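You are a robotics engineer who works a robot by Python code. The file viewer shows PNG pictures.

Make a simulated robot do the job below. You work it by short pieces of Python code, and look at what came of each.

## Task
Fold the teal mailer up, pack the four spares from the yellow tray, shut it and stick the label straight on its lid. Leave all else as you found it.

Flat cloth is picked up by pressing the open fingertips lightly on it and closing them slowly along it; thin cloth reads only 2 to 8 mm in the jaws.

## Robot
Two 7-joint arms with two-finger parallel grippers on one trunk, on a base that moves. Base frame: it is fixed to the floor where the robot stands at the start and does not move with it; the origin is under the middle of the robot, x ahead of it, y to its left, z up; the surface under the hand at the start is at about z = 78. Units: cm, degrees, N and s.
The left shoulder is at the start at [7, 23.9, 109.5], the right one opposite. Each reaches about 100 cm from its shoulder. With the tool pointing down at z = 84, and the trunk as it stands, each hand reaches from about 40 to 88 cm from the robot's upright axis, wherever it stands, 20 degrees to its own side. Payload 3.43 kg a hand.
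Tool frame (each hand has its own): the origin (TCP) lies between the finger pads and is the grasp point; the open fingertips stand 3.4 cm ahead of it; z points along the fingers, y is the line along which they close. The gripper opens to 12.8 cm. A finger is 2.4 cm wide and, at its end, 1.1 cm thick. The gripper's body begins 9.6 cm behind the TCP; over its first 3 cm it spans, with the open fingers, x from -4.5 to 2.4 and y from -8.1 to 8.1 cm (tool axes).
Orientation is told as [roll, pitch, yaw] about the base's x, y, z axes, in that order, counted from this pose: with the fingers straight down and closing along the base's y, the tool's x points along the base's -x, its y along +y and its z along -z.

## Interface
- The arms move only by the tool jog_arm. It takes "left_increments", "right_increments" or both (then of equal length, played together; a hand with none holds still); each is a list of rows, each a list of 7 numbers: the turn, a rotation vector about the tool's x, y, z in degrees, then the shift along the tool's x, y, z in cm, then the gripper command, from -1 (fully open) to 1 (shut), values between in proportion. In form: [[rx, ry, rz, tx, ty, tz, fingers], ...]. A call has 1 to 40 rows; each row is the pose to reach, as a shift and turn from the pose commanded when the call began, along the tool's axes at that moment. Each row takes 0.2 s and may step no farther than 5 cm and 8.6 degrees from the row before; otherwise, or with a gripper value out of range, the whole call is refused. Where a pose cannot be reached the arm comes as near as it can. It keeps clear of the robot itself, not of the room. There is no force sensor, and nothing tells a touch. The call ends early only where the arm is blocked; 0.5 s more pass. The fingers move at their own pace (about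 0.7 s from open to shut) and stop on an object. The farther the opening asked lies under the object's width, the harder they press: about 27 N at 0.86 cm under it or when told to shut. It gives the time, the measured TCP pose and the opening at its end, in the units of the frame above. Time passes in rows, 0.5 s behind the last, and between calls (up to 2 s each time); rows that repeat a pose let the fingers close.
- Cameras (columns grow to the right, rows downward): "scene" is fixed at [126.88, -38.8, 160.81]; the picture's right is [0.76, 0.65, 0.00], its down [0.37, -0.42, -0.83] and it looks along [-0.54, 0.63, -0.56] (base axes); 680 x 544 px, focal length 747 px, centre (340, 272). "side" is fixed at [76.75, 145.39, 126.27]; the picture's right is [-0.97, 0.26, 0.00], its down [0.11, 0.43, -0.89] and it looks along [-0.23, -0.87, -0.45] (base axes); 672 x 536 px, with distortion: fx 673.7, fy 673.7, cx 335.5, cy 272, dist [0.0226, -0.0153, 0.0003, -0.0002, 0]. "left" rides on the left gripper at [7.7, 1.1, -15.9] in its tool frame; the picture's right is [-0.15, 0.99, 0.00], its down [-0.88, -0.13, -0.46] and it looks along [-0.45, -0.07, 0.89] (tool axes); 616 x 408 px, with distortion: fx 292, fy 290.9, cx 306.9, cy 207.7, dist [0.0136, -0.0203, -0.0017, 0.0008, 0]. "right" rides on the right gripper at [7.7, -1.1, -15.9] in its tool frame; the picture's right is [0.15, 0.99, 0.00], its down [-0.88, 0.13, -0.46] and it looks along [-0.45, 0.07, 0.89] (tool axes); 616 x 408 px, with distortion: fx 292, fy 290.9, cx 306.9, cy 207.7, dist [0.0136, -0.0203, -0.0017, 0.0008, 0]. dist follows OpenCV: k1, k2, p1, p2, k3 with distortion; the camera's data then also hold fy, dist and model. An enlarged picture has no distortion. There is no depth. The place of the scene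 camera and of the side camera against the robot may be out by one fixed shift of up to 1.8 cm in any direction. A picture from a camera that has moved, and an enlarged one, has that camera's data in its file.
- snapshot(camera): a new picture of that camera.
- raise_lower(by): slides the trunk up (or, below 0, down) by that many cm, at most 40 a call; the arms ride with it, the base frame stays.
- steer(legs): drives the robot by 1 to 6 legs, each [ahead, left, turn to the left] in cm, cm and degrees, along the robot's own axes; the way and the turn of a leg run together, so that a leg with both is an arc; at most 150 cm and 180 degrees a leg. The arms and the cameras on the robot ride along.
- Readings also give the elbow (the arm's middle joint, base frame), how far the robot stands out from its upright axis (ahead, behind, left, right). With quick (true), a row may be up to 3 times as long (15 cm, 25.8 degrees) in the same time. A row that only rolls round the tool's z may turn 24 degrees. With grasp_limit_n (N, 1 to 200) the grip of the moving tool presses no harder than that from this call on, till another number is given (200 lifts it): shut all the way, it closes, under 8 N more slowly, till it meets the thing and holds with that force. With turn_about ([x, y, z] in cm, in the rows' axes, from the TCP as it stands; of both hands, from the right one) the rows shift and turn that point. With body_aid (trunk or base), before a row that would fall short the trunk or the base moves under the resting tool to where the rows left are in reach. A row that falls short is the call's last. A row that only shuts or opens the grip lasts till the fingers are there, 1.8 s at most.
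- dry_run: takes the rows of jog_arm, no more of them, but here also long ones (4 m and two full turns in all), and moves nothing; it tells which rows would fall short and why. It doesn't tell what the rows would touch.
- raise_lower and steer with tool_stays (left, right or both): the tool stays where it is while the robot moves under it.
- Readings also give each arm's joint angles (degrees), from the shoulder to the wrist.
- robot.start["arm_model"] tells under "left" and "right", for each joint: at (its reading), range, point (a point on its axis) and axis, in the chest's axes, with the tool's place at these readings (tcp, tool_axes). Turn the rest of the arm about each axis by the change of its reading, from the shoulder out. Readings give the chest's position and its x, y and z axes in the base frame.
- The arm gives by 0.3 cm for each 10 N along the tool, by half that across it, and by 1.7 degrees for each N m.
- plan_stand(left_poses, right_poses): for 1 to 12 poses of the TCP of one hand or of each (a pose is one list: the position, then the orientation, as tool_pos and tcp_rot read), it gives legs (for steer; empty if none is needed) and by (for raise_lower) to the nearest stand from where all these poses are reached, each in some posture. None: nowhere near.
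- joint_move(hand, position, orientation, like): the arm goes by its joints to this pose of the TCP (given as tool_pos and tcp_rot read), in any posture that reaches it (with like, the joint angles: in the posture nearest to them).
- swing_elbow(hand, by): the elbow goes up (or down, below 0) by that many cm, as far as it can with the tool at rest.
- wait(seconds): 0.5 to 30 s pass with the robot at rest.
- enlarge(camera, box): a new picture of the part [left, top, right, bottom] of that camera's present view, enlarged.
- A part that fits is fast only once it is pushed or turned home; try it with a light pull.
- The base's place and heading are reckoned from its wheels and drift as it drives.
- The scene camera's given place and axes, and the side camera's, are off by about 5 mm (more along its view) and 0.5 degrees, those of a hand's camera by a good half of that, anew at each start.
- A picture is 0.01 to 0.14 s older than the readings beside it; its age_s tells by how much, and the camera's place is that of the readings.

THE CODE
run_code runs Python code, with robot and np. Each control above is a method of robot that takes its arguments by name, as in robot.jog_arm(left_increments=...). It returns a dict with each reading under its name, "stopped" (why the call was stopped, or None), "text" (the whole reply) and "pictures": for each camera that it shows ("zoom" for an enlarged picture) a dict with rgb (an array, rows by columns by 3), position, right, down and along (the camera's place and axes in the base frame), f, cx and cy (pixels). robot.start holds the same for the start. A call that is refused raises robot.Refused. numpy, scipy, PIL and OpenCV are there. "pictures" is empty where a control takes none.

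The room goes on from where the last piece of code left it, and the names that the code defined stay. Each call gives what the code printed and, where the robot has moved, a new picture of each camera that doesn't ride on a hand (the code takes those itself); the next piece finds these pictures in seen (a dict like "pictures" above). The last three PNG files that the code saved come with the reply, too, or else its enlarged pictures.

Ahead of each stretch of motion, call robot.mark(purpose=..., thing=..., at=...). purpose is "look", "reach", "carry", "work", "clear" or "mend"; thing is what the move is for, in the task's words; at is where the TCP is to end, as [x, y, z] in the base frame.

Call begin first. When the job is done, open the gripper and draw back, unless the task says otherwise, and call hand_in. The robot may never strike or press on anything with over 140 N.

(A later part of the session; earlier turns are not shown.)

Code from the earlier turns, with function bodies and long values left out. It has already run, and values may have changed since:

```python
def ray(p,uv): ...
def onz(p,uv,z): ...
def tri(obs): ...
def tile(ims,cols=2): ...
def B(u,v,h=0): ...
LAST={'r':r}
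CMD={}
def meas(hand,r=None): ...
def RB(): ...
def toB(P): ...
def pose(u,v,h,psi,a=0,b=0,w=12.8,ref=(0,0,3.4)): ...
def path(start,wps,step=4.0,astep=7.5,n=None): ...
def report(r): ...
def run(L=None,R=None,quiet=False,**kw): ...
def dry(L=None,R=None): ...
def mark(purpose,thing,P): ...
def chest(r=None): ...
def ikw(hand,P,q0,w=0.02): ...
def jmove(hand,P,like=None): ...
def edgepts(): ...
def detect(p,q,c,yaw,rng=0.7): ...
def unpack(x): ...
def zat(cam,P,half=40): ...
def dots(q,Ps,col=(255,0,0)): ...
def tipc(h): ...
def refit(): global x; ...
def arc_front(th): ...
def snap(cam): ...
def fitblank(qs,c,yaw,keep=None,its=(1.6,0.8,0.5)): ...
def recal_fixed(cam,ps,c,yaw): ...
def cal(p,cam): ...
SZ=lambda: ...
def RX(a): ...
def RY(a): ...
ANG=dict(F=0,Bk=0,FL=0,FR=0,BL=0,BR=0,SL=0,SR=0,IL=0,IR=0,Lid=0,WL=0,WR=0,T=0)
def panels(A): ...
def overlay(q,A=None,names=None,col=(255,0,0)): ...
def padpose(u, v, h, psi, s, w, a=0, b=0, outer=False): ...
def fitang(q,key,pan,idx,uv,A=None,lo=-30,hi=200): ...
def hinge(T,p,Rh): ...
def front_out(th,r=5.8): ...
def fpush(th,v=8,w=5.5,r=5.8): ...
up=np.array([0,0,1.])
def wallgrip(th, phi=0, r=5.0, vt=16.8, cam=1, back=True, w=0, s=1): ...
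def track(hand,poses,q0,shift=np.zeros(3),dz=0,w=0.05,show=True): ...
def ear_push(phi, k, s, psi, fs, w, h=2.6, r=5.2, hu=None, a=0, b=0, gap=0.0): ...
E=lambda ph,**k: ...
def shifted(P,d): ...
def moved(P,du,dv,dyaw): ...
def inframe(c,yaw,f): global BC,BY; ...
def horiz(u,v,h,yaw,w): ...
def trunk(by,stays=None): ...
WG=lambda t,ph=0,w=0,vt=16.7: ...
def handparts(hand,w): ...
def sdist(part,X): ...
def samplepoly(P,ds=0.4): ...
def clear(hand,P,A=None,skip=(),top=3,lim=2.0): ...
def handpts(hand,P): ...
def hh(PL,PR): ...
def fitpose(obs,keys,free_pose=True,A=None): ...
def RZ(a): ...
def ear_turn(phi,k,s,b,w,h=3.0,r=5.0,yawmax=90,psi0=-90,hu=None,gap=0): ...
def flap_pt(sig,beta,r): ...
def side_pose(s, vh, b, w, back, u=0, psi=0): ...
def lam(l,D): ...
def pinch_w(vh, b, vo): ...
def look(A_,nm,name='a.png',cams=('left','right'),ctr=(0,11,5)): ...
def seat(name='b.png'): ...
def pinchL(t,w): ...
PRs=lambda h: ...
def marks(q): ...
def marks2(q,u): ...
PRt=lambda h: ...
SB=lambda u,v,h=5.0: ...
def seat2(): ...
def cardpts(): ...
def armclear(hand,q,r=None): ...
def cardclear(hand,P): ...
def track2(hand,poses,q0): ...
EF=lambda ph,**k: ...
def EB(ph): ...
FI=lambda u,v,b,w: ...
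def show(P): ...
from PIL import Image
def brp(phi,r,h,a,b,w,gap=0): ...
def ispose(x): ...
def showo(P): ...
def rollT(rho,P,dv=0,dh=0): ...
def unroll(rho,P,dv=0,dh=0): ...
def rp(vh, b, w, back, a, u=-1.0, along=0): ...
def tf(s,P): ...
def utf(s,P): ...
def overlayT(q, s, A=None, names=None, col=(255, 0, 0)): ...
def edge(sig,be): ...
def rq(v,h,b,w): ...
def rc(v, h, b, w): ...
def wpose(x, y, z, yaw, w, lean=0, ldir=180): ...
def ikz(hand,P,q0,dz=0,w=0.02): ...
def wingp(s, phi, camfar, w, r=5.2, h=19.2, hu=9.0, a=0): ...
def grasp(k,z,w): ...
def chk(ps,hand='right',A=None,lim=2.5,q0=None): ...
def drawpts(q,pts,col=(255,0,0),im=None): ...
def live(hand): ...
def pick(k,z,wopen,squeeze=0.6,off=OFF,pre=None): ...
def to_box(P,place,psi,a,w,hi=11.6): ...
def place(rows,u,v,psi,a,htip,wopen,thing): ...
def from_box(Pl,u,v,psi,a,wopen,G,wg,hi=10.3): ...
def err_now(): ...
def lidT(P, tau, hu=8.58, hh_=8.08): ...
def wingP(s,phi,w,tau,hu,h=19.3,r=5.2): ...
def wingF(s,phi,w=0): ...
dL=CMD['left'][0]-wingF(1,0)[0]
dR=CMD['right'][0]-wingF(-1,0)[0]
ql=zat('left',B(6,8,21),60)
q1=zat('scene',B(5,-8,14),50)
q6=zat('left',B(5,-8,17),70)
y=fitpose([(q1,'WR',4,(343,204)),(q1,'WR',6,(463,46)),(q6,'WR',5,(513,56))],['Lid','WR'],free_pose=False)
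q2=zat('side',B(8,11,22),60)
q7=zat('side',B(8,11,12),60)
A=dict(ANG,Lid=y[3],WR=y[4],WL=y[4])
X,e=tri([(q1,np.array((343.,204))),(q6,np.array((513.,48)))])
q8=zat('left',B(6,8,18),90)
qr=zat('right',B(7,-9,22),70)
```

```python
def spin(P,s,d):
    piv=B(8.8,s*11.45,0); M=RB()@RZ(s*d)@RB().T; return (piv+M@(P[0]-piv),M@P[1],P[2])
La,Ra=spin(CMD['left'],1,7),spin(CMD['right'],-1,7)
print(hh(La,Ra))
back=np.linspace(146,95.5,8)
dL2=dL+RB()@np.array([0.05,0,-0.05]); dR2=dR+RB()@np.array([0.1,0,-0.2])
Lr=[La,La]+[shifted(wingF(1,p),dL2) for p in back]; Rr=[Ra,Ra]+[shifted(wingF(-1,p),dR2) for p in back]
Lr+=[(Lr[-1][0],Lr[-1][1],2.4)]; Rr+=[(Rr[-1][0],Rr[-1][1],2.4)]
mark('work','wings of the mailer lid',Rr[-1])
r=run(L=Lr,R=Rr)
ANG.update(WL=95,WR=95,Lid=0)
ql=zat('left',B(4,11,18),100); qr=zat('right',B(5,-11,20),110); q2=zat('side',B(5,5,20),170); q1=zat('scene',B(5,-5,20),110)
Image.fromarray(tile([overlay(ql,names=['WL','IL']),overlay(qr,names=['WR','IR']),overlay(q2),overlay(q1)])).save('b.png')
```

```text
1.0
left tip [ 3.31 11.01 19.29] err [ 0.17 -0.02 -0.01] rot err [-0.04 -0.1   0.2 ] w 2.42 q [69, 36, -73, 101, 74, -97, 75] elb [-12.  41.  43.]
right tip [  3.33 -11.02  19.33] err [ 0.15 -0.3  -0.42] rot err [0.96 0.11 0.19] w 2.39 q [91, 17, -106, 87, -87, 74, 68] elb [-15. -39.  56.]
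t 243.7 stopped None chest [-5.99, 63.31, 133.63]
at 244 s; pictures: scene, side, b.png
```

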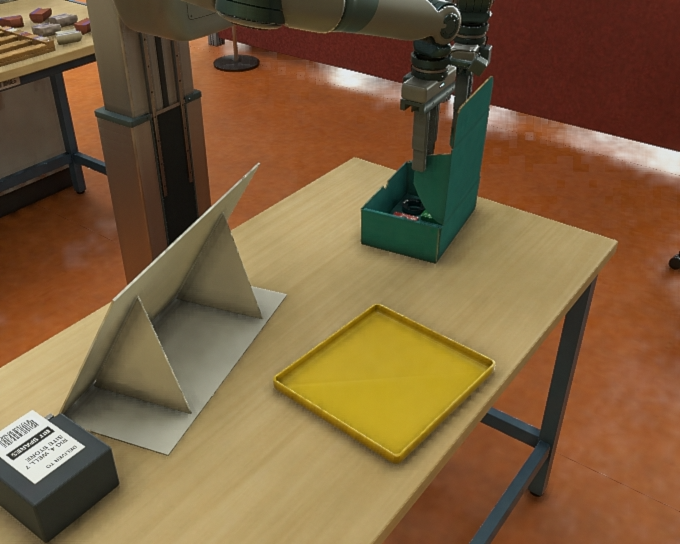

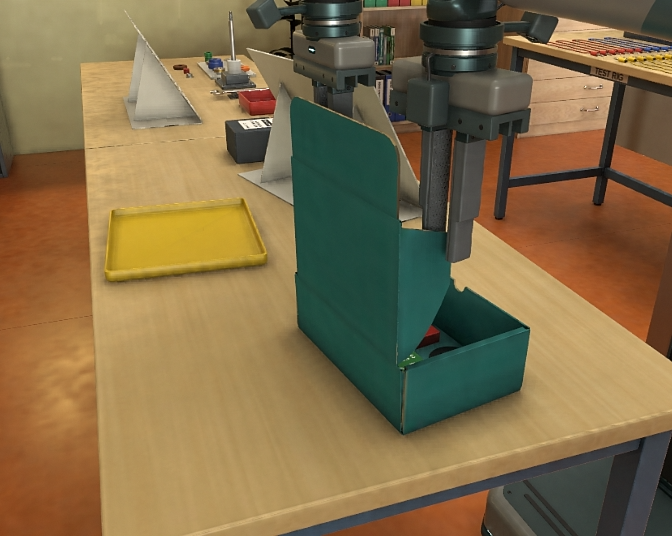

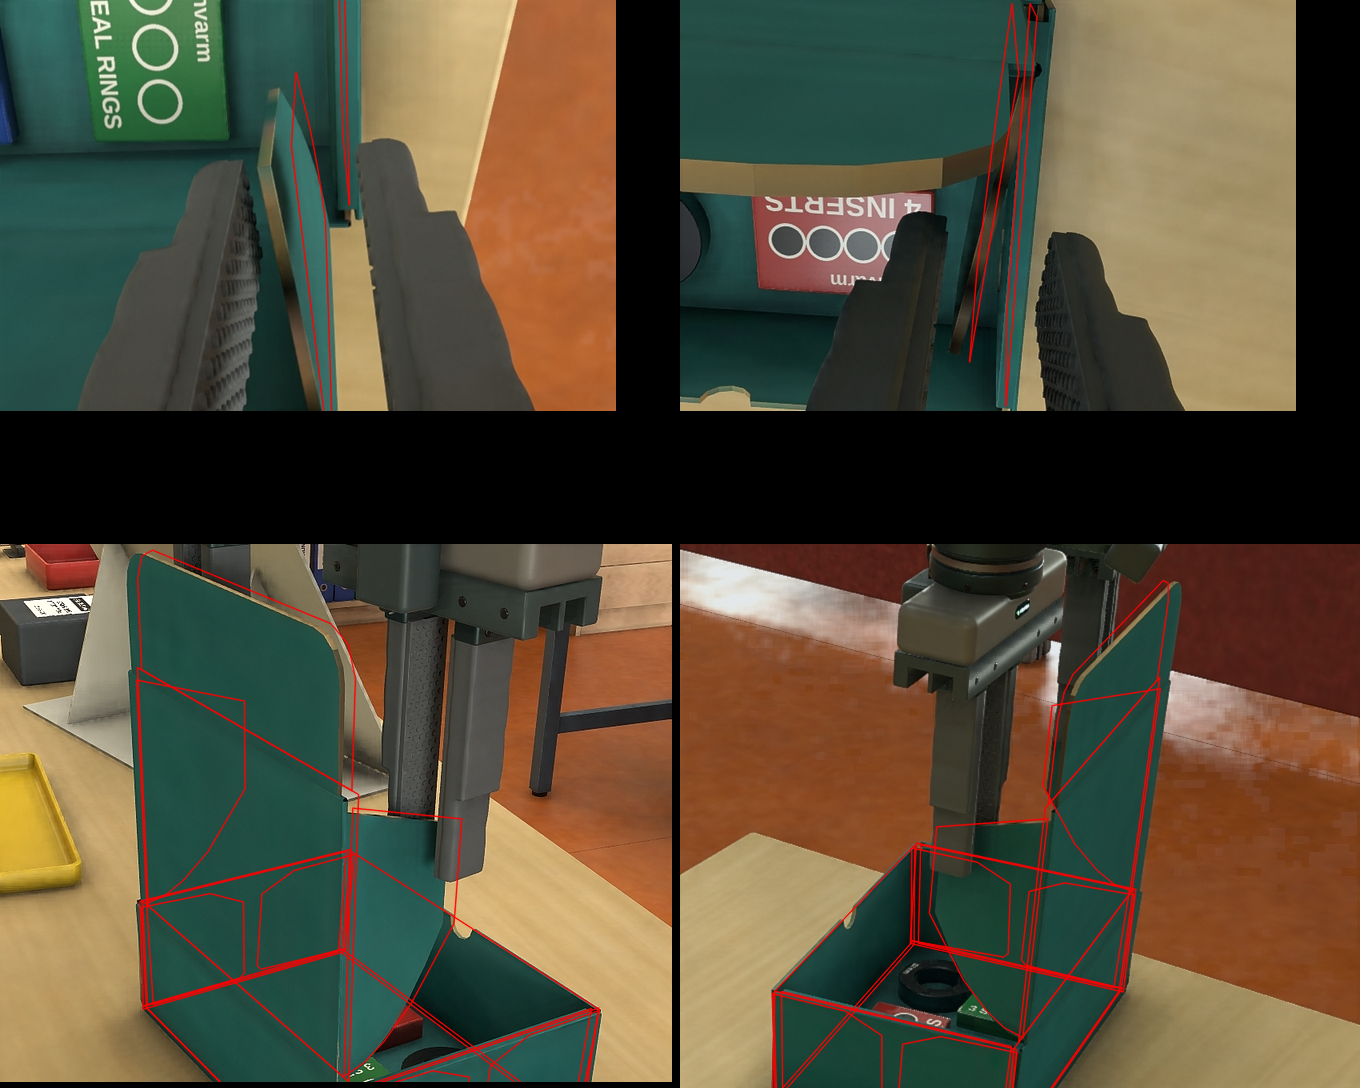

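```python
q1=zat('scene',B(0,-8,6),70); q2=zat('side',B(0,10,5),95); q3=zat('scene',B(9,0,28),60); q4=zat('side',B(9,0,28),80)
Image.fromarray(tile([q1['rgb'],q2['rgb'],q3['rgb'],q4['rgb']])).save('a.png')
```

```text
at 244 s; pictures: a.png
```

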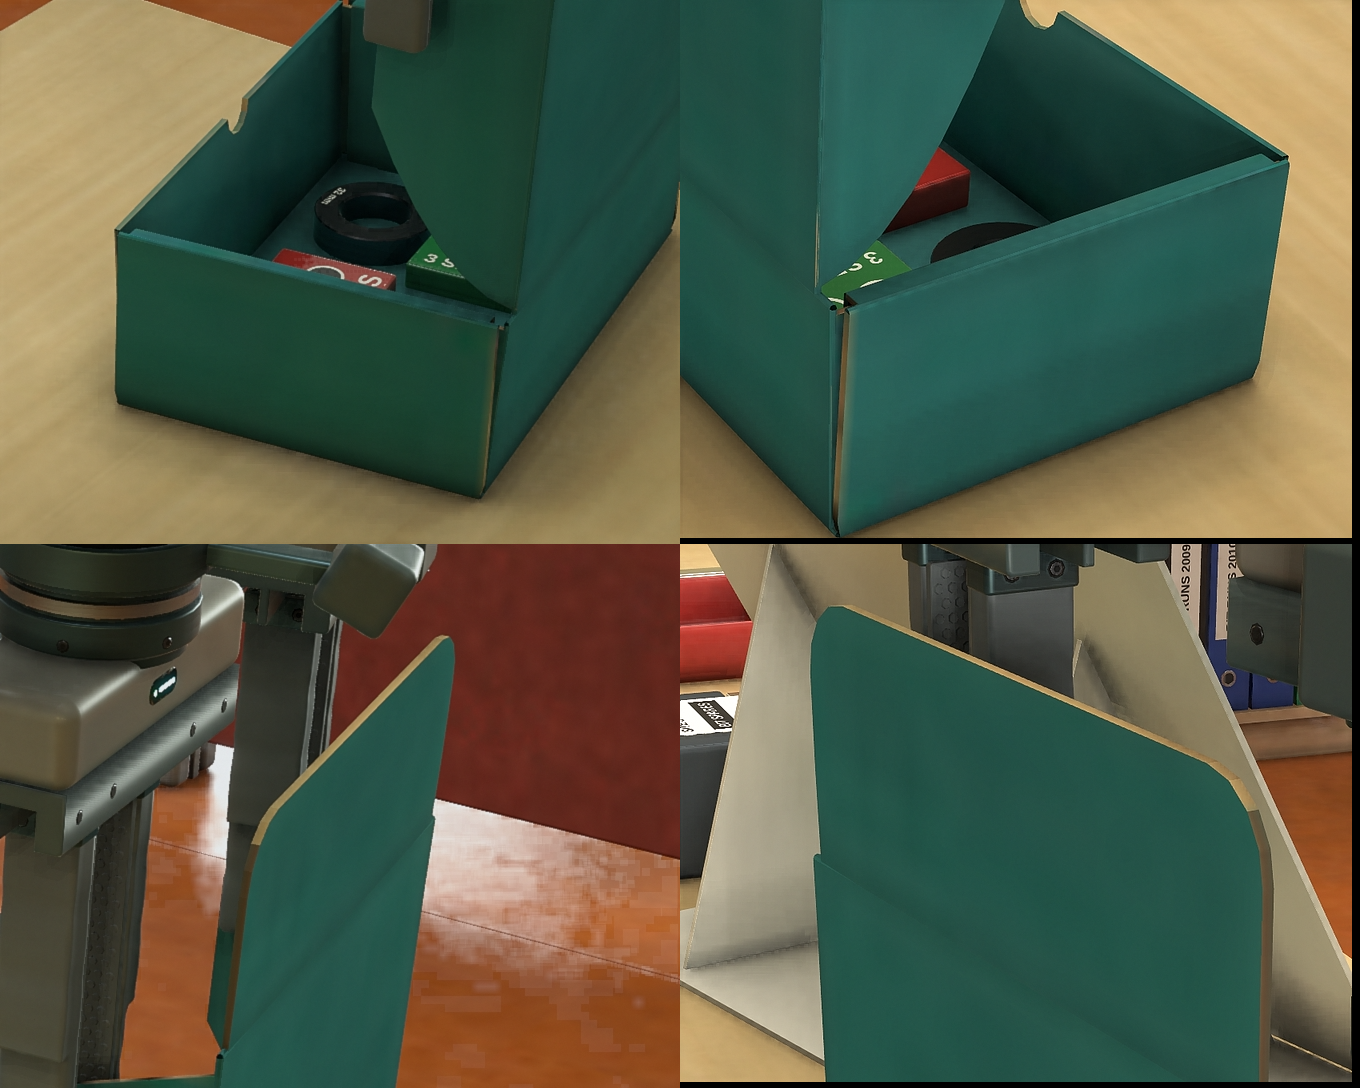

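```python
f=lambda q,uv,h: toB(onz(q,np.array(uv,float),78.35+h))
print('R bottom',f(q1,(117,402),-0.25),f(q1,(481,497),-0.25),'top',f(q1,(119,234),7.85),f(q1,(495,328),7.85),'bk',f(q1,(507,326),7.85),'fr',f(q1,(116,231),7.9))
print('L bottom',f(q2,(158,535),-0.25),f(q2,(575,377),-0.25),'top',f(q2,(169,312),7.85),f(q2,(609,165),7.85),'fr',f(q2,(604,158),7.9),'bk',f(q2,(154,309),7.85))
for a,b in (((277,259),(160,62)),((443,93),(535,218)),((219,509),(137,311))):
    X,e=tri([(q3,np.array(a,float)),(q4,np.array(b,float))]); print(toB(X),e)
X,e=tri([(q1,np.array((343.,5))),(q2,np.array((604.,158)))]); print('front-left top',toB(X),e)
```

```text
R bottom [ -8.22 -12.34  -0.25] [  8.22 -12.37  -0.25] top [ -8.36 -12.25   7.85] [  8.19 -12.49   7.85] bk [  8.57 -12.13   7.85] fr [ -8.54 -12.16   7.9 ]
L bottom [ 8.33 12.55 -0.25] [-8.06 12.8  -0.25] top [ 8.38 12.55  7.85] [-8.2  12.77  7.85] fr [-8.3  12.43  7.9 ] bk [ 8.66 12.22  7.85]
[ 9.24 -8.73 31.48] [0.11, 0.11]
[ 9.32  9.01 31.43] [0.01, 0.01]
[  8.91 -11.38  24.01] [0.05, 0.05]
front-left top [-8.27 12.39  7.81] [0.09, 0.09]
at 244 s; pictures: none, as the robot has not moved
```

```python
ANG.update(Bk=88,Lid=-0.3,WL=100,WR=100,F=88)
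dd=lambda x:np.array([-np.sin(np.radians(x)),np.cos(np.radians(x))]); nn=lambda x:np.array([np.cos(np.radians(x)),np.sin(np.radians(x))])
VT=1.5
def Hinge(tau): return np.array([8.45-0.25*np.clip(tau/30,0,1),8.0])
def tuck_pinch(tau,th,lam_,w,r=5.1):
    c=Hinge(tau)+16*dd(tau)+r*dd(th); return pose(c[0],VT,c[1],-90,-lam_,0,w)
def tuck_push(tau,ga,lam_,w,r0=5.1,rho=0.35):
    th=tau+ga; ex=th-lam_-90
    if ex<=0:
        c=Hinge(tau)+16*dd(tau)+r0*dd(th)+0.15*nn(th); ref=(0,w/2,3.4)
    else:
        rc=r0-(1.1-rho)-rho*np.radians(ex); c=Hinge(tau)+16*dd(tau)+rc*dd(th)+(0.15+rho)*nn(th); ref=(0,w/2+1.1-rho,3.4-rho)
    return pose(c[0],VT,c[1],-90,-lam_,0,w,ref=ref)
Rc=CMD['right']; Lc=CMD['left']
eRt=RB()@np.array([0.1,-0.2,-0.45])
T0=shifted(tuck_pinch(-1.6,-3,-3,2.8),-eRt); T0h=shifted(T0,4.0*up)
Ra=path(Rc,[shifted(Rc,5.5*up),pose(3.0,-7,33.6,-140,0,0,2.8),T0h],step=4.0,astep=8.3)+[shifted(T0,1.8*up),T0]
Lsp=pose(0,13.15,7.69,0,0,25,0); Lspp=(Lsp[0]+0.45*Lsp[1][:,2],Lsp[1],0)
La=path(Lc,[shifted(Lc,4.2*up),pose(2,15.5,23.5,3,0,8,1.5),pose(0.3,15.2,15,0,0,22,0),(Lsp[0]-2*Lsp[1][:,2],Lsp[1],0)],n=len(Ra)-2)+[(Lsp[0]-0.6*Lsp[1][:,2],Lsp[1],0),Lspp]
for i,(a,b) in enumerate(zip(La,Ra)): print(i,show(a)[0],show(b)[0],clear('left',a,top=1,lim=1.2),clear('right',b,top=1,lim=1.2),hh(a,b))
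fold=[(-1.6-4.4*k/9,-3+67*k/9,-3+74*k/9) for k in range(1,10)]
unf=[(-3,59,64),(0,53,56),(4,47,48),(8,40,40)]
Rf=[tuck_pinch(*f_,0) for f_ in fold+unf]
push=[(18,35,34),(28,39,29),(37,46,25),(43,56,22),(47,68,20),(50,80,20),(52,90,20),(54.5,99,20),(57,104,20)]
Rp=[tuck_push(t,g,l,4.5) for t,g,l in push]
for t,g,l in push:
    ML=27*min(1,(t+2)/42)-3.5*np.sin(np.radians(t)); MT=26*min(1,(g-28)/42); r_=5.1 if t+g-l<90 else 4.1
    Fn=MT/r_; Ft=(ML-Fn*(r_+16*np.cos(np.radians(g))))/(16*np.sin(np.radians(g))); print(t,g,round(Fn,1),round(Ft/Fn,2),end=' | ')
allR=Ra+Rf+Rp
qs=track2('right',allR,LAST['r']['right_joint angles']); print()
for P,q in list(zip(allR,qs))[len(Ra)-1:]: print(show(P)[0],q.round(0),armclear('right',q),hh(Lspp,P))
d=dry(L=La+[Lspp]*(len(allR)-len(La)),R=allR)
```

```text
0 [ 3.1 11.  21.1] [  3.2 -10.8  23.7] [(0.39, 'tip-', 'WL')] [] 6.6
1 [ 3.1 11.  23. ] [  3.2 -10.4  26.2] [(1.13, 'tip-', 'WL')] [] 6.4
2 [ 2.8 12.2 23.5] [ 3.1 -9.7 27.7] [] [] 7.5
3 [ 2.4 13.8 23.5] [ 3.1 -9.  29.2] [] [] 9.2
4 [ 2.  15.4 23.5] [ 3.1 -8.3 30.7] [] [] 11.2
5 [ 1.7 15.4 21.8] [ 3.  -7.6 32.2] [] [] 12.3
6 [ 1.3 15.4 20.1] [ 3.1 -6.9 33.6] [] [] 13.9
7 [ 1.  15.3 18.3] [ 4.1 -5.4 33.6] [] [] 14.9
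8 [ 0.6 15.3 16.6] [ 5.1 -4.  33.6] [] [] 14.4
9 [ 0.3 15.2 14.8] [ 6.1 -2.6 33.6] [] [] 14.3
10 [ 0.2 14.8 13.1] [ 7.1 -1.1 33.6] [] [] 13.8
11 [ 0.1 14.4 11.3] [ 8.1  0.3 33.5] [] [] 13.6
12 [-0.  14.   9.5] [ 9.1  1.7 33.5] [] [] 13.5
13 [ 0.  13.4  8.2] [ 9.1  1.7 31.3] [(0.57, 'tip-', 'SL')] [] 12.6
14 [-0.  13.   7.3] [ 9.1  1.7 29.5] [(-0.25, 'tip-', 'SL')] [] 11.9
18 35 0.8 -0.47 | 28 39 1.3 -0.43 | 37 46 2.2 -0.5 | 43 56 3.4 -0.51 | 47 68 6.0 -0.41 | 50 80 6.3 -0.19 | 52 90 6.3 -0.02 | 54.5 99 6.3 0.14 | 57 104 6.3 0.23 | 
[ 9.1  1.7 29.5] [ 94.  -4. -96.  57. -81.  89. -36.] 32.9 11.9
[ 8.6  1.5 29.1] [ 95.  -0. -97.  70. -87.  82. -27.] 32.6 12.2
[ 8.1  1.5 29. ] [ 96.   3. -99.  82. -96.  78. -17.] 32.7 11.9
[ 7.6  1.5 28.8] [  97.    5. -101.   91. -105.   76.   -8.] 32.7 11.6
[ 7.1  1.5 28.5] [  97.    5. -103.   99. -116.   76.    2.] 32.4 11.3
[ 6.7  1.5 28.2] [  96.    5. -106.  105. -128.   78.   11.] 31.7 11.0
[ 6.3  1.5 27.8] [  94.    5. -109.  110. -139.   82.   18.] 30.7 10.7
[ 6.   1.5 27.3] [  92.    3. -112.  113. -150.   88.   25.] 29.2 10.4
[ 5.7  1.5 26.7] [  90.    2. -117.  114. -160.   93.   29.] 27.4 10.1
[ 5.5  1.5 26.1] [  94.   -5. -129.  113. -164.   97.   43.] 30.0 9.8
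[ 4.9  1.5 26.6] [  96.   -3. -125.  115. -157.   92.   40.] 31.3 9.9
[ 4.4  1.5 27.1] [  98.   -1. -121.  115. -148.   86.   35.] 32.8 10.0
[ 3.6  1.5 27.4] [ 100.    1. -117.  115. -138.   81.   30.] 34.2 10.1
[ 2.9  1.5 27.8] [ 102.    3. -113.  112. -128.   77.   23.] 35.2 10.3
[-2.5  1.5 25.1] [ 100.    3. -113.  117. -124.   78.   26.] 34.3 9.4
[-5.9  1.5 23.2] [  98.    2. -112.  119. -121.   78.   27.] 33.4 9.4
[-8.5  1.5 20.6] [  96.    2. -113.  120. -120.   78.   28.] 31.9 9.6
[-9.9  1.5 18.2] [  94.    2. -114.  119. -120.   76.   27.] 30.3 10.4
[-10.3   1.5  16.2] [  92.    2. -115.  117. -120.   75.   26.] 29.0 10.7
[-10.3   1.5  14.6] [  90.    2. -116.  116. -122.   74.   26.] 27.9 11.0
[-10.1   1.5  13.5] [  89.    2. -117.  115. -123.   74.   26.] 27.2 11.0
[-9.8  1.5 12.5] [  88.    1. -118.  114. -124.   73.   26.] 26.6 10.5
[-9.7  1.5 11.7] [  88.    1. -118.  113. -124.   73.   26.] 26.1 10.1
every row is in reach
at 244 s; pictures: scene, side
```

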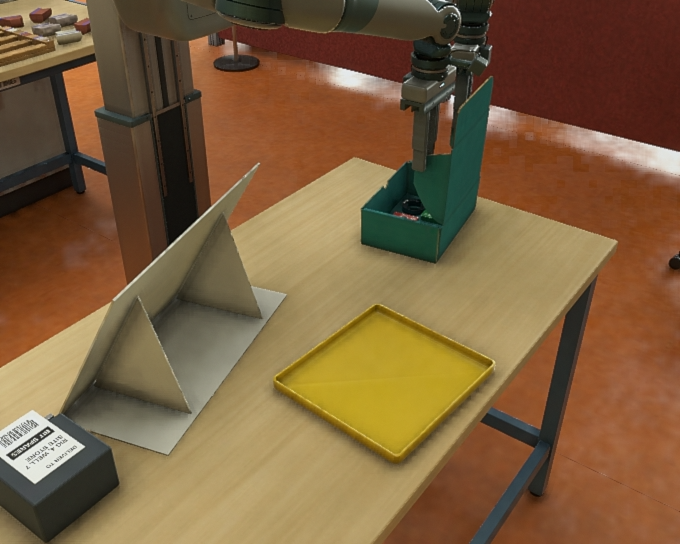

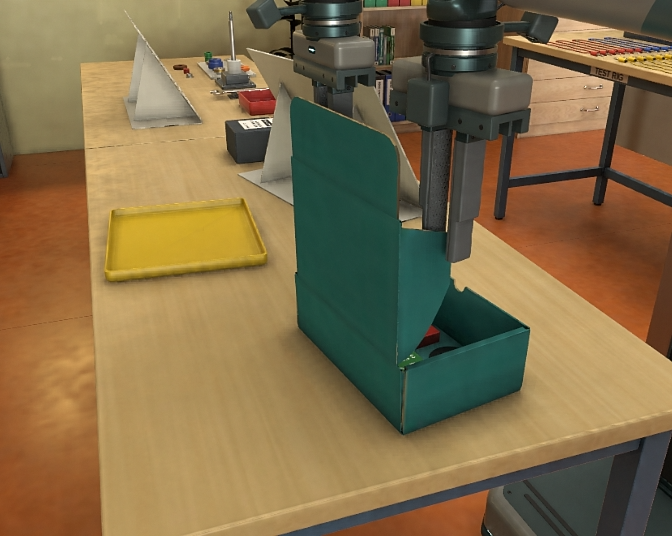

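```python
Lsp=pose(0,13.12,7.62,0,0,34,0); Lspp=shifted(Lsp,-0.42*up)
La=path(Lc,[shifted(Lc,4.4*up),pose(2,15.8,23.7,3,0,10,1.0),pose(0.3,15.6,15,0,0,30,0),shifted(Lsp,RB()@np.array([0,0.8,2]))],n=len(Ra)-2)+[shifted(Lsp,0.6*up),Lspp]
print([clear('left',P,top=1,lim=1.5,skip=('SL','IL','FL','BL')) for P in La])
print([min(c[0] for c in clear('left',Lspp,dict(ANG,Bk=90,Lid=t,T=g),lim=9,skip=('SL','IL','FL','BL','base','F','Bk'))) for t,g in ((0,70),(15,35),(28,39),(43,56),(57,104),(90,90))])
mark('reach','tuck flap of the mailer lid',T0)
r=run(L=La+[Lspp],R=Ra+[(T0[0],T0[1],0)])
q2=zat('side',B(0,12,7),70); q4=zat('side',B(9,0,28),80); qr=snap('right')
Image.fromarray(tile([q2['rgb'],overlay(q4,names=['T','Lid']),qr['rgb'],snap('left')['rgb']])).save('a.png')
```

```text
[[(0.4, 'tip-', 'WL')], [(1.46, 'tip-', 'WL')], [], [], [], [], [], [], [], [], [], [], [], [], []]
[3.91, 3.22, 2.39, 1.8, 1.57, 0.71]
left tip [ 0.25 12.97  7.56] err [ 0.25 -0.12  0.34] rot err [-0.7  0.  -0.1] w 0.0 q [44, 51, -62, 98, 87, -59, 41] elb [-24.  52.  35.]
right tip [ 9.33  1.22 29.6 ] err [ 0.28 -0.54  0.06] rot err [ 1.   0.3 -0.3] w 0.2 q [94, -3, -95, 58, -80, 88, -37] elb [-12. -25.  58.]
t 247.5 stopped None chest [-6.22, 63.39, 133.58]
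at 248 s; pictures: scene, side, a.png
```

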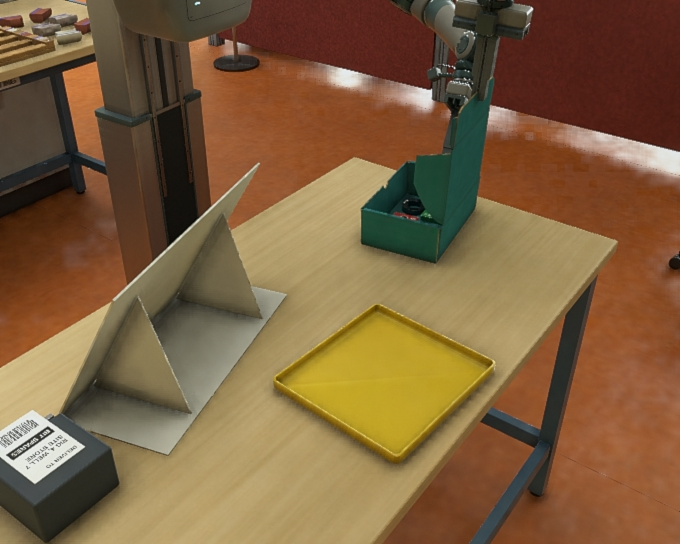

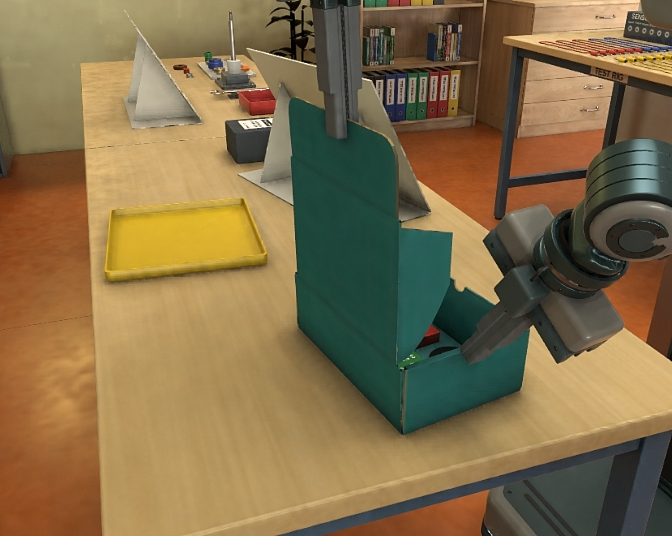

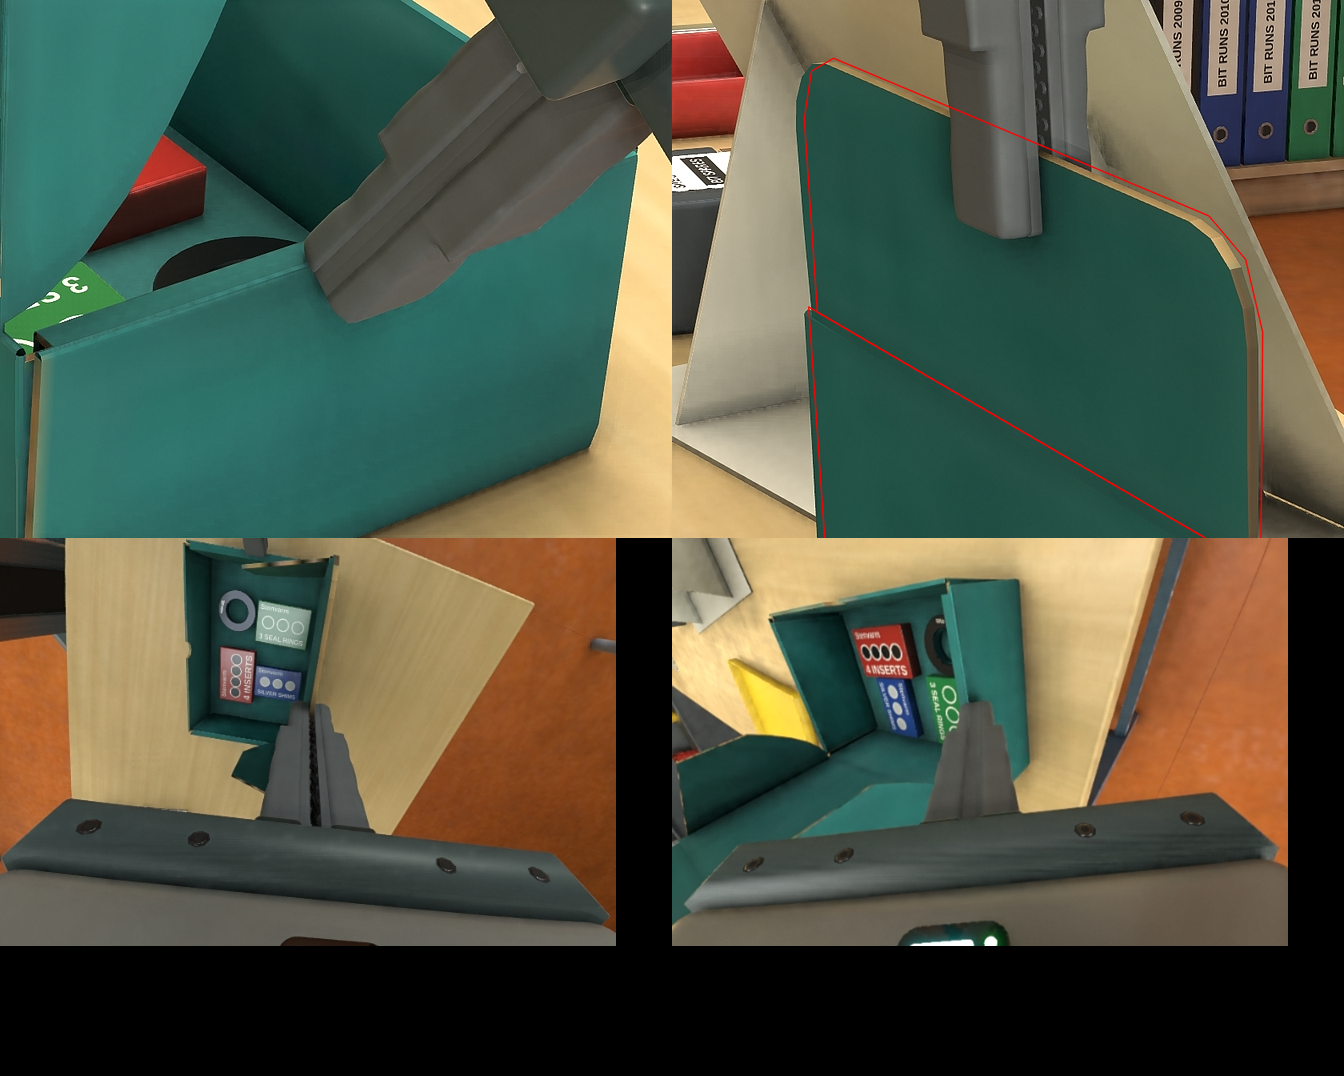

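```python
VT=1.7
d0=CMD['right'][0]-tuck_pinch(-1.6,-3,-3,0,r=5.6)[0]; print(d0@RB())
fold=[(-1.6-3.4*k/9,-3+67*k/9,-3+75.5*k/9) for k in range(1,10)]
Rf=[shifted(tuck_pinch(*f_,0,r=5.6),d0*(1-k/9)+up*0.1*k/9) for k,f_ in enumerate(fold,1)]
mark('work','tuck flap of the mailer lid',Rf[-1])
r=run(R=Rf)
A=dict(ANG,Lid=-3,T=69)
q4=zat('side',B(6,0,22),150); q3=zat('scene',B(6,-3,22),90)
Image.fromarray(tile([overlay(q4,A,names=['T','Lid','WL']),overlay(q3,A,names=['T','Lid','WR']),snap('right')['rgb'],snap('left')['rgb']])).save('a.png')
```

```text
[-0.13  0.   -0.05]
left tip [ 0.39 12.95  7.59] err [ 0.39 -0.14  0.37] rot err [-0.7  0.  -0. ] w 0.0 q [44, 51, -62, 98, 87, -59, 40] elb [-24.  52.  35.]
right tip [ 4.93  1.32 26.35] err [ 0.14 -0.41 -0.08] rot err [0.7  1.2  0.21] w 0.36 q [96, -6, -131, 115, -163, 97, 47] elb [-12. -23.  57.]
t 249.9 stopped None chest [-6.25, 63.37, 133.74]
at 250 s; pictures: scene, side, a.png
```

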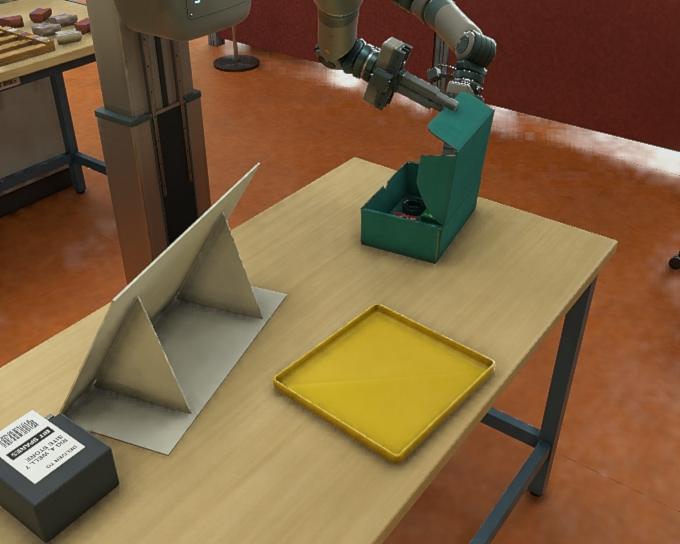

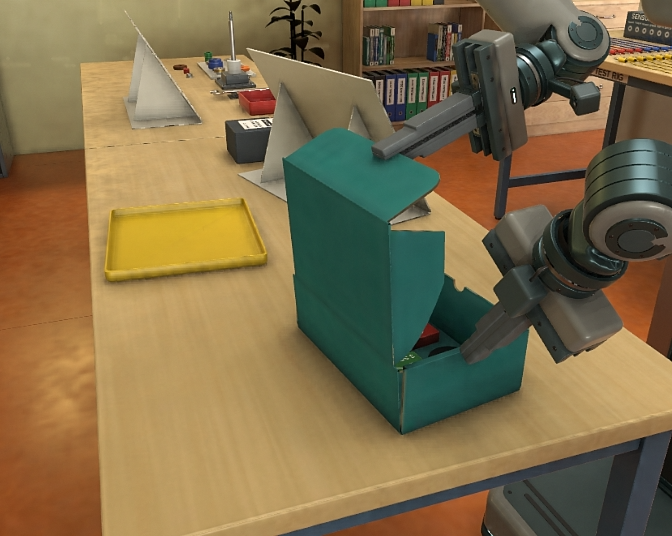

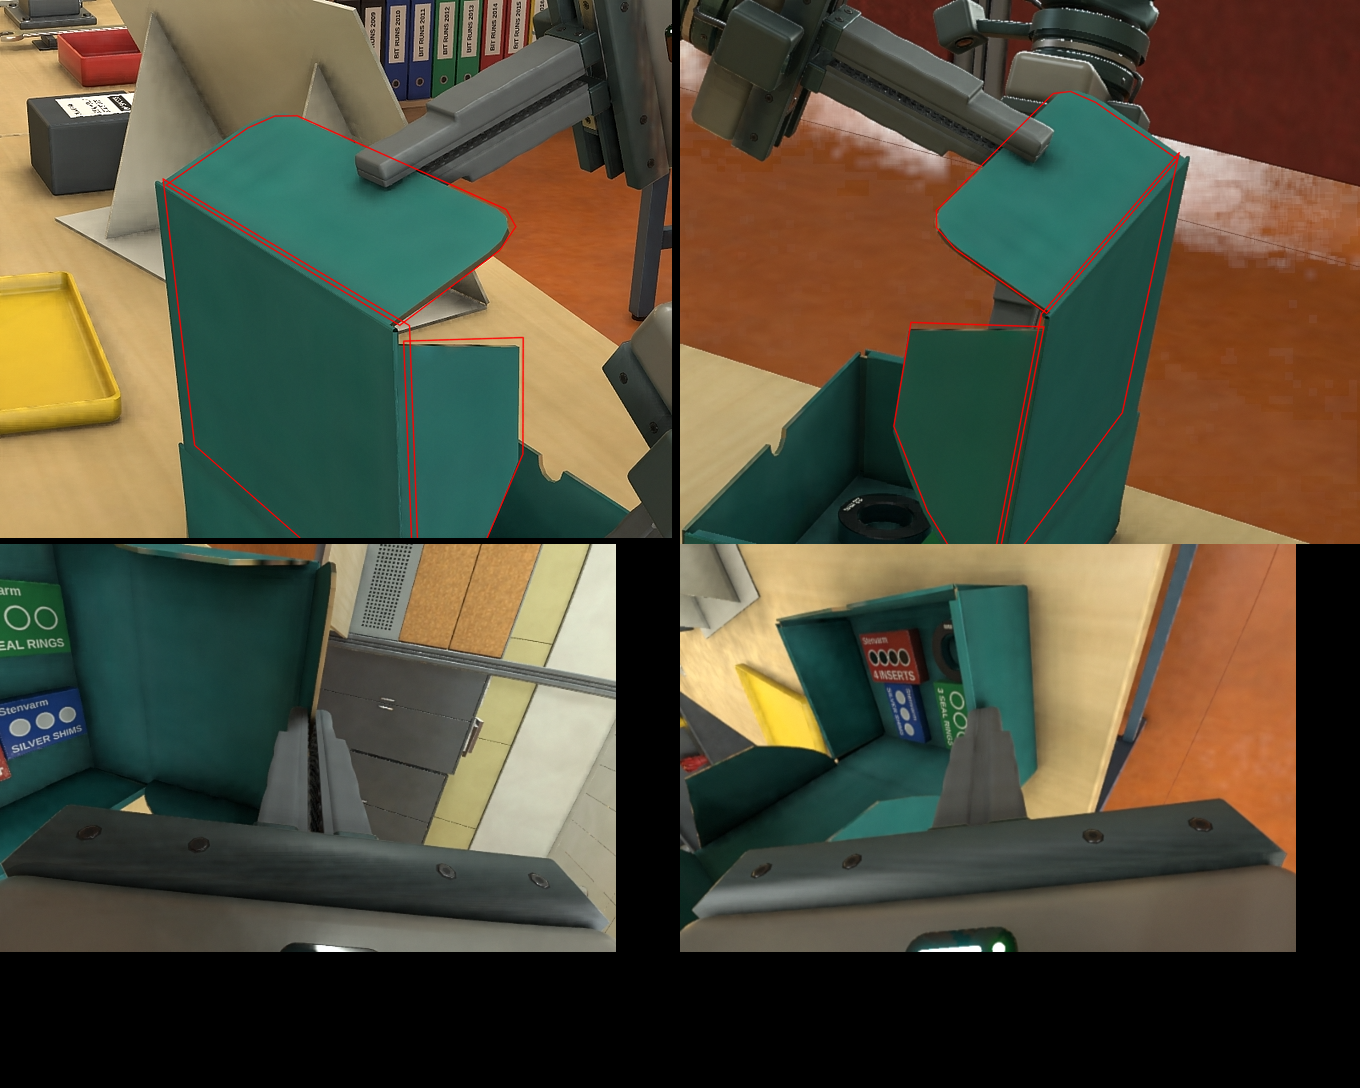

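```python
unf=[(-4,60,65.5),(-2,52,57.5),(0,45,49.5),(2,39,42),(4,36,36)]
Ru=[shifted(tuck_pinch(*f_,0,r=5.6),up*0.1) for f_ in unf]
Ru+=[(Ru[-1][0],Ru[-1][1],1.3)]
push=[(9,32,34,2.2),(17,34,31,3.4),(27,39,28,4.5),(36,46,25,4.5),(42,56,22,4.5),(46.5,68,20,4.5),(49.5,80,20,4.5),(52,90,20,4.5),(54.5,98,20,4.5)]
Rp=[shifted(tuck_push(t,g,l,w,r0=5.5),up*0.1) for t,g,l,w in push]
print([round(float(np.linalg.norm(a[0]-b[0])),1) for a,b in zip((Ru+Rp)[1:],(Ru+Rp)[:-1])])
mark('work','mailer lid',Rp[-1])
r=run(R=Ru+Rp)
A=dict(ANG,Bk=89.5,Lid=55,T=98)
q4=zat('side',B(0,6,12),130); q3=zat('scene',B(-2,-6,12),80)
Image.fromarray(tile([overlay(q4,A,names=['T','Lid','WL','F']),overlay(q3,A,names=['T','Lid','WR','F']),overlay(snap('right'),A,names=['T','F']),overlay(snap('left'),A,names=['T','F'])])).save('a.png')
```

```text
[1.1, 0.9, 0.7, 0.4, 0.0, 2.6, 3.6, 4.5, 3.6, 2.7, 2.3, 1.7, 1.3, 1.1]
left tip [ 0.4  12.92  7.59] err [ 0.4  -0.16  0.36] rot err [-0.8  0.1  0.3] w 0.0 q [44, 51, -62, 98, 87, -59, 41] elb [-24.  52.  35.]
right tip [-10.18   1.38  12.18] err [-0.14 -0.37 -0.1 ] rot err [ 0.9  0.1 -0.2] w 4.48 q [93, 0, -122, 116, -123, 68, 30] elb [-12. -27.  55.]
t 253.7 stopped None chest [-6.2, 63.26, 133.14]
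at 254 s; pictures: scene, side, a.png
```

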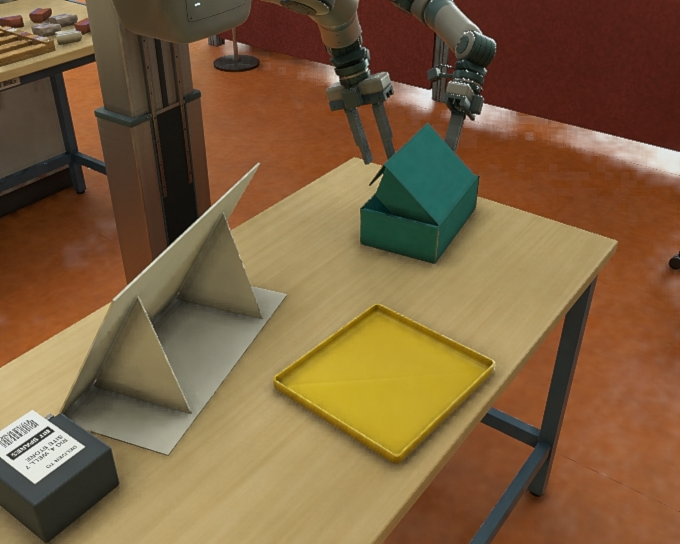

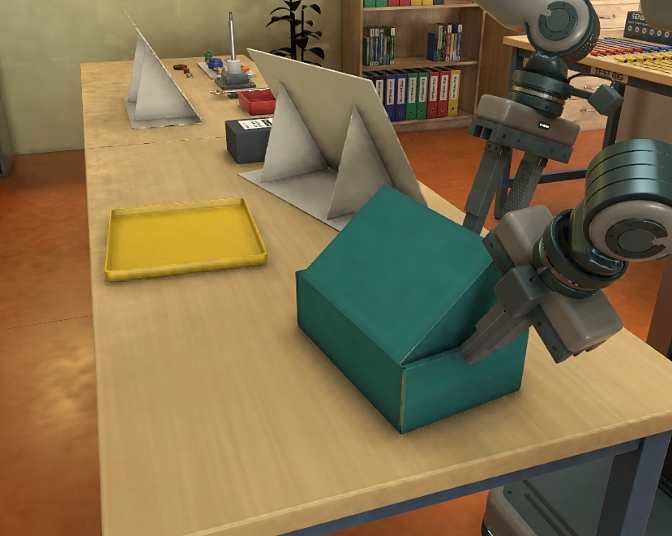

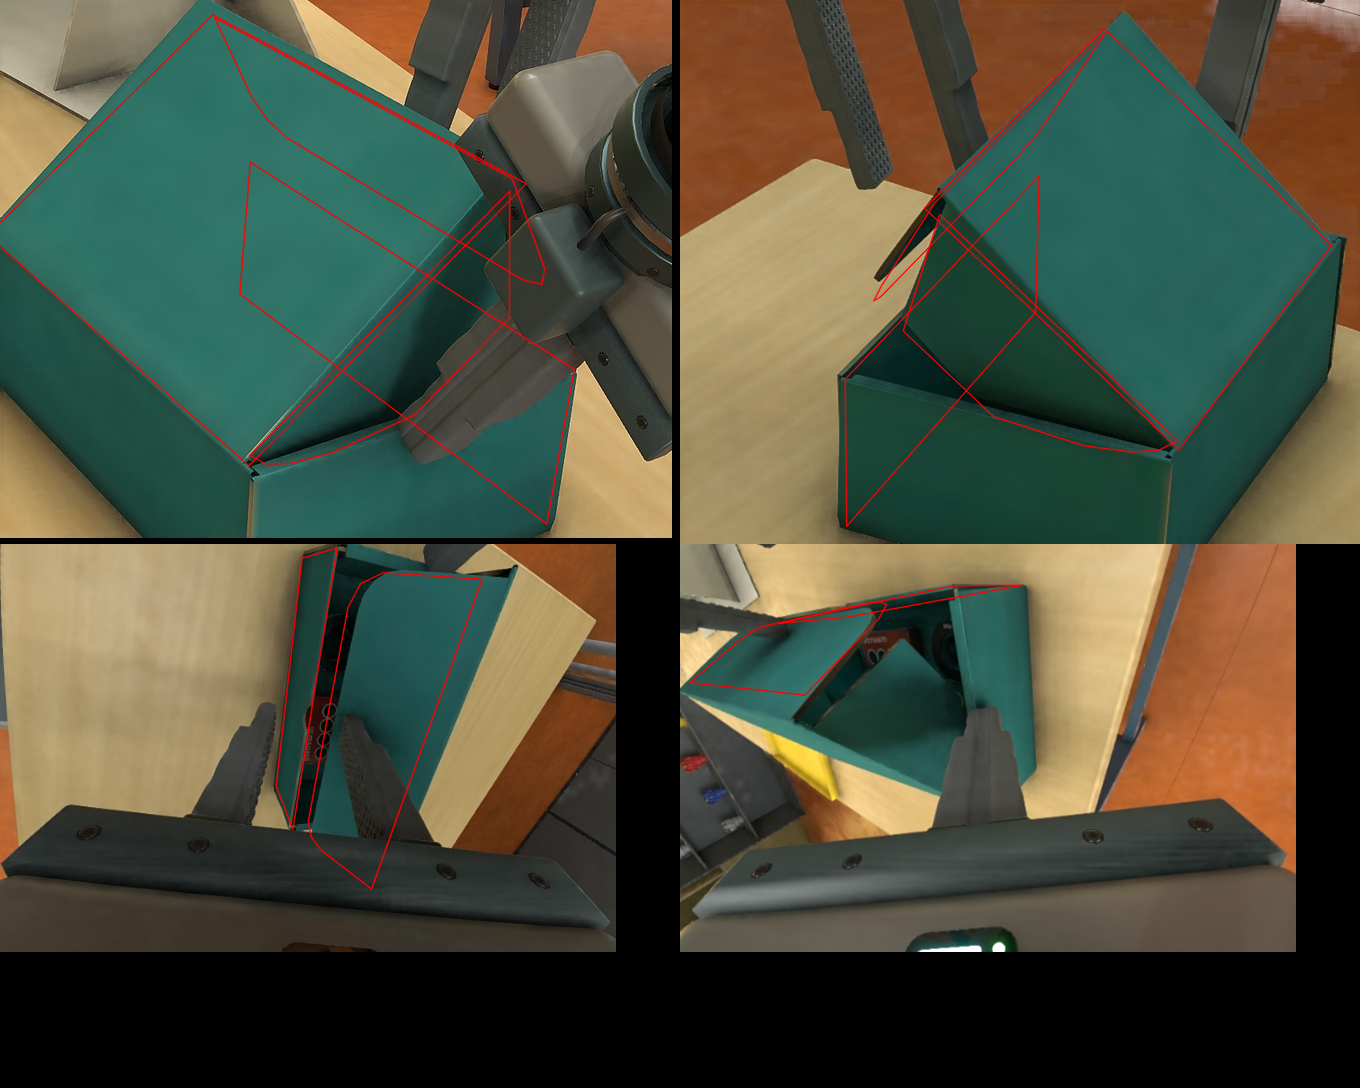

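```python
qr=snap('right'); ql=snap('left')
zr=zat('right',B(-8,1.5,10),120); zl=zat('left',B(-7,8,10),90)
Image.fromarray(tile([zr['rgb'],zl['rgb'],zat('scene',B(-7,-11,11),30)['rgb']])).save('a.png')
print(f(q3,(446,12),18.2),f(q3,(261,190),18.2))
X,e=tri([(q3,np.array((446.,12))),(ql,np.array((795.-680,720-544)))]); print('lid FL',toB(X),e)
X,e=tri([(q3,np.array((261.,190))),(q4,np.array((207.,-4)))]); print('lid FR',toB(X),e)
p,R=meas('right'); w=LAST['r']['right_width']; print('round centre',toB(p+R@[0,w/2+0.75,3.05]))
```

```text
[-3.9  11.79 18.2 ] [ -4.19 -11.32  18.2 ]
lid FL [-3.89 11.61 18.28] [0.04, 0.04]
lid FR [ -4.29 -11.26  18.28] [0.13, 0.13]
round centre [-7.49  1.35 13.53]
at 254 s; pictures: a.png
```

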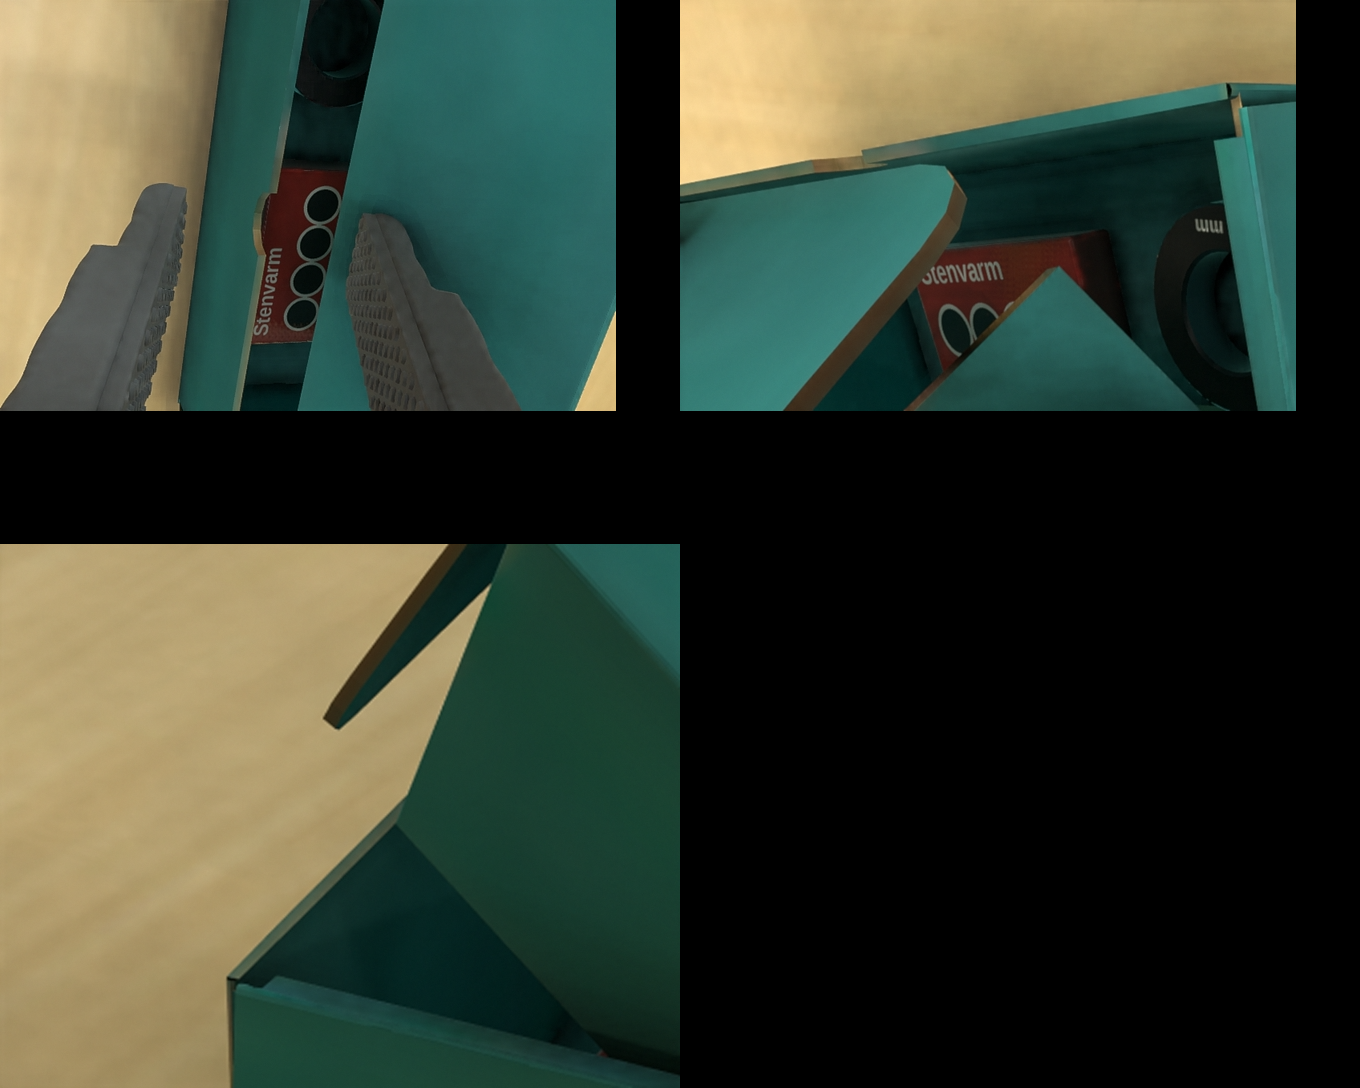

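```python
def lineplane(qa,uv1,uv2,qb,uv):
    n=np.cross(ray(qa,np.array(uv1,float)),ray(qa,np.array(uv2,float))); d=ray(qb,np.array(uv,float))
    t=((qa['position']-qb['position'])@n)/(d@n); return toB(qb['position']+t*d)
E=lineplane(zr,(381,2),(298,408),zl,(925-680,165)); print('tuck edge',E)
Wl=lineplane(zr,(309,2),(246,408),zl,(1100-680,122)); print('wall inner top',Wl)
print('wall by h',f(zr,(309,2),7.9),f(zr,(246,408),7.9))
Cr=np.array([-4.05,18.2]); e=np.array([E[0],E[2]])-Cr; print(np.linalg.norm(e),np.degrees(np.arctan2(-e[0],e[1])))
th=np.degrees(np.arctan2(-e[0],e[1])); rc=np.array([-7.49,13.53])-Cr; print('r',rc@dd(th),'n',rc@nn(th))
```

```text
tuck edge [-7.78  8.6  11.52]
wall inner top [-8.14  9.03  7.83]
wall by h [-8.17  7.08  7.9 ] [-8.12 -7.33  7.9 ]
7.648997328750204 150.78915939218314
r 5.754920312752141 n 0.7234584949206148
at 254 s; pictures: none, as the robot has not moved
```

```python
from scipy.optimize import brentq
Hh=np.array([8.25,8.0]); F0=np.array([-7.49,13.53]); P0c=CMD['right']
def Ffor(eu,eh):
    t=brentq(lambda t:np.linalg.norm(np.array([eu,eh])-Hh-16*dd(t))-7.63,35,85); c=Hh+16*dd(t); e=np.array([eu,eh])-c; th=np.degrees(np.arctan2(-e[0],e[1]))%360
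    return c+(5.75-0.35*np.radians(th-150.8))*dd(th)+0.72*nn(th),t,th
def Pfor(eu,eh):
    F,t,th=Ffor(eu,eh); d=F-F0; return shifted(P0c,RB()@np.array([d[0],0,d[1]]))
for e in ((-7.78,11.52),(-7.7,10.5),(-7.6,9.5),(-7.55,8.6),(-7.6,7.5),(-7.65,6.55)): print(e,Ffor(*e))
rows=[Pfor(-7.7,10.5),Pfor(-7.6,9.5),Pfor(-7.55,8.6)]
mark('work','mailer lid',rows[-1]); r=run(R=rows)
zr=zat('right',B(-8,1.5,9),120); zl=zat('left',B(-7,8,9),70)
Image.fromarray(tile([zr['rgb'],zl['rgb'],zat('scene',B(-7,-11,10),30)['rgb']])).save('a.png')
```

```text
(-7.78, 11.52) (array([-7.5 , 13.51]), 50.422071569120035, np.float64(151.0106214446867))
(-7.7, 10.5) (array([-7.59, 12.54]), 53.634686228298534, np.float64(156.307445571957))
(-7.6, 9.5) (array([-7.66, 11.57]), 56.936749458407, np.float64(161.342631317613))
(-7.55, 8.6) (array([-7.75, 10.69]), 60.07789195731726, np.float64(165.32672413664417))
(-7.6, 7.5) (array([-7.93,  9.59]), 64.09726162968327, np.float64(168.9882424462795))
(-7.65, 6.55) (array([-8.07,  8.64]), 67.59231683937519, np.float64(171.6495816881691))
left tip [ 0.4  12.92  7.58] err [ 0.4  -0.16  0.35] rot err [-0.9 -0.   0.2] w 0.0 q [44, 51, -62, 99, 87, -59, 41] elb [-24.  51.  35.]
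right tip [-10.42   1.35   9.39] err [-0.12 -0.4  -0.06] rot err [ 0.9 -0.1 -0.2] w 4.5 q [90, -1, -124, 114, -126, 67, 31] elb [-12. -26.  53.]
t 254.7 stopped None chest [-6.29, 63.35, 132.88]
at 255 s; pictures: scene, side, a.png
```

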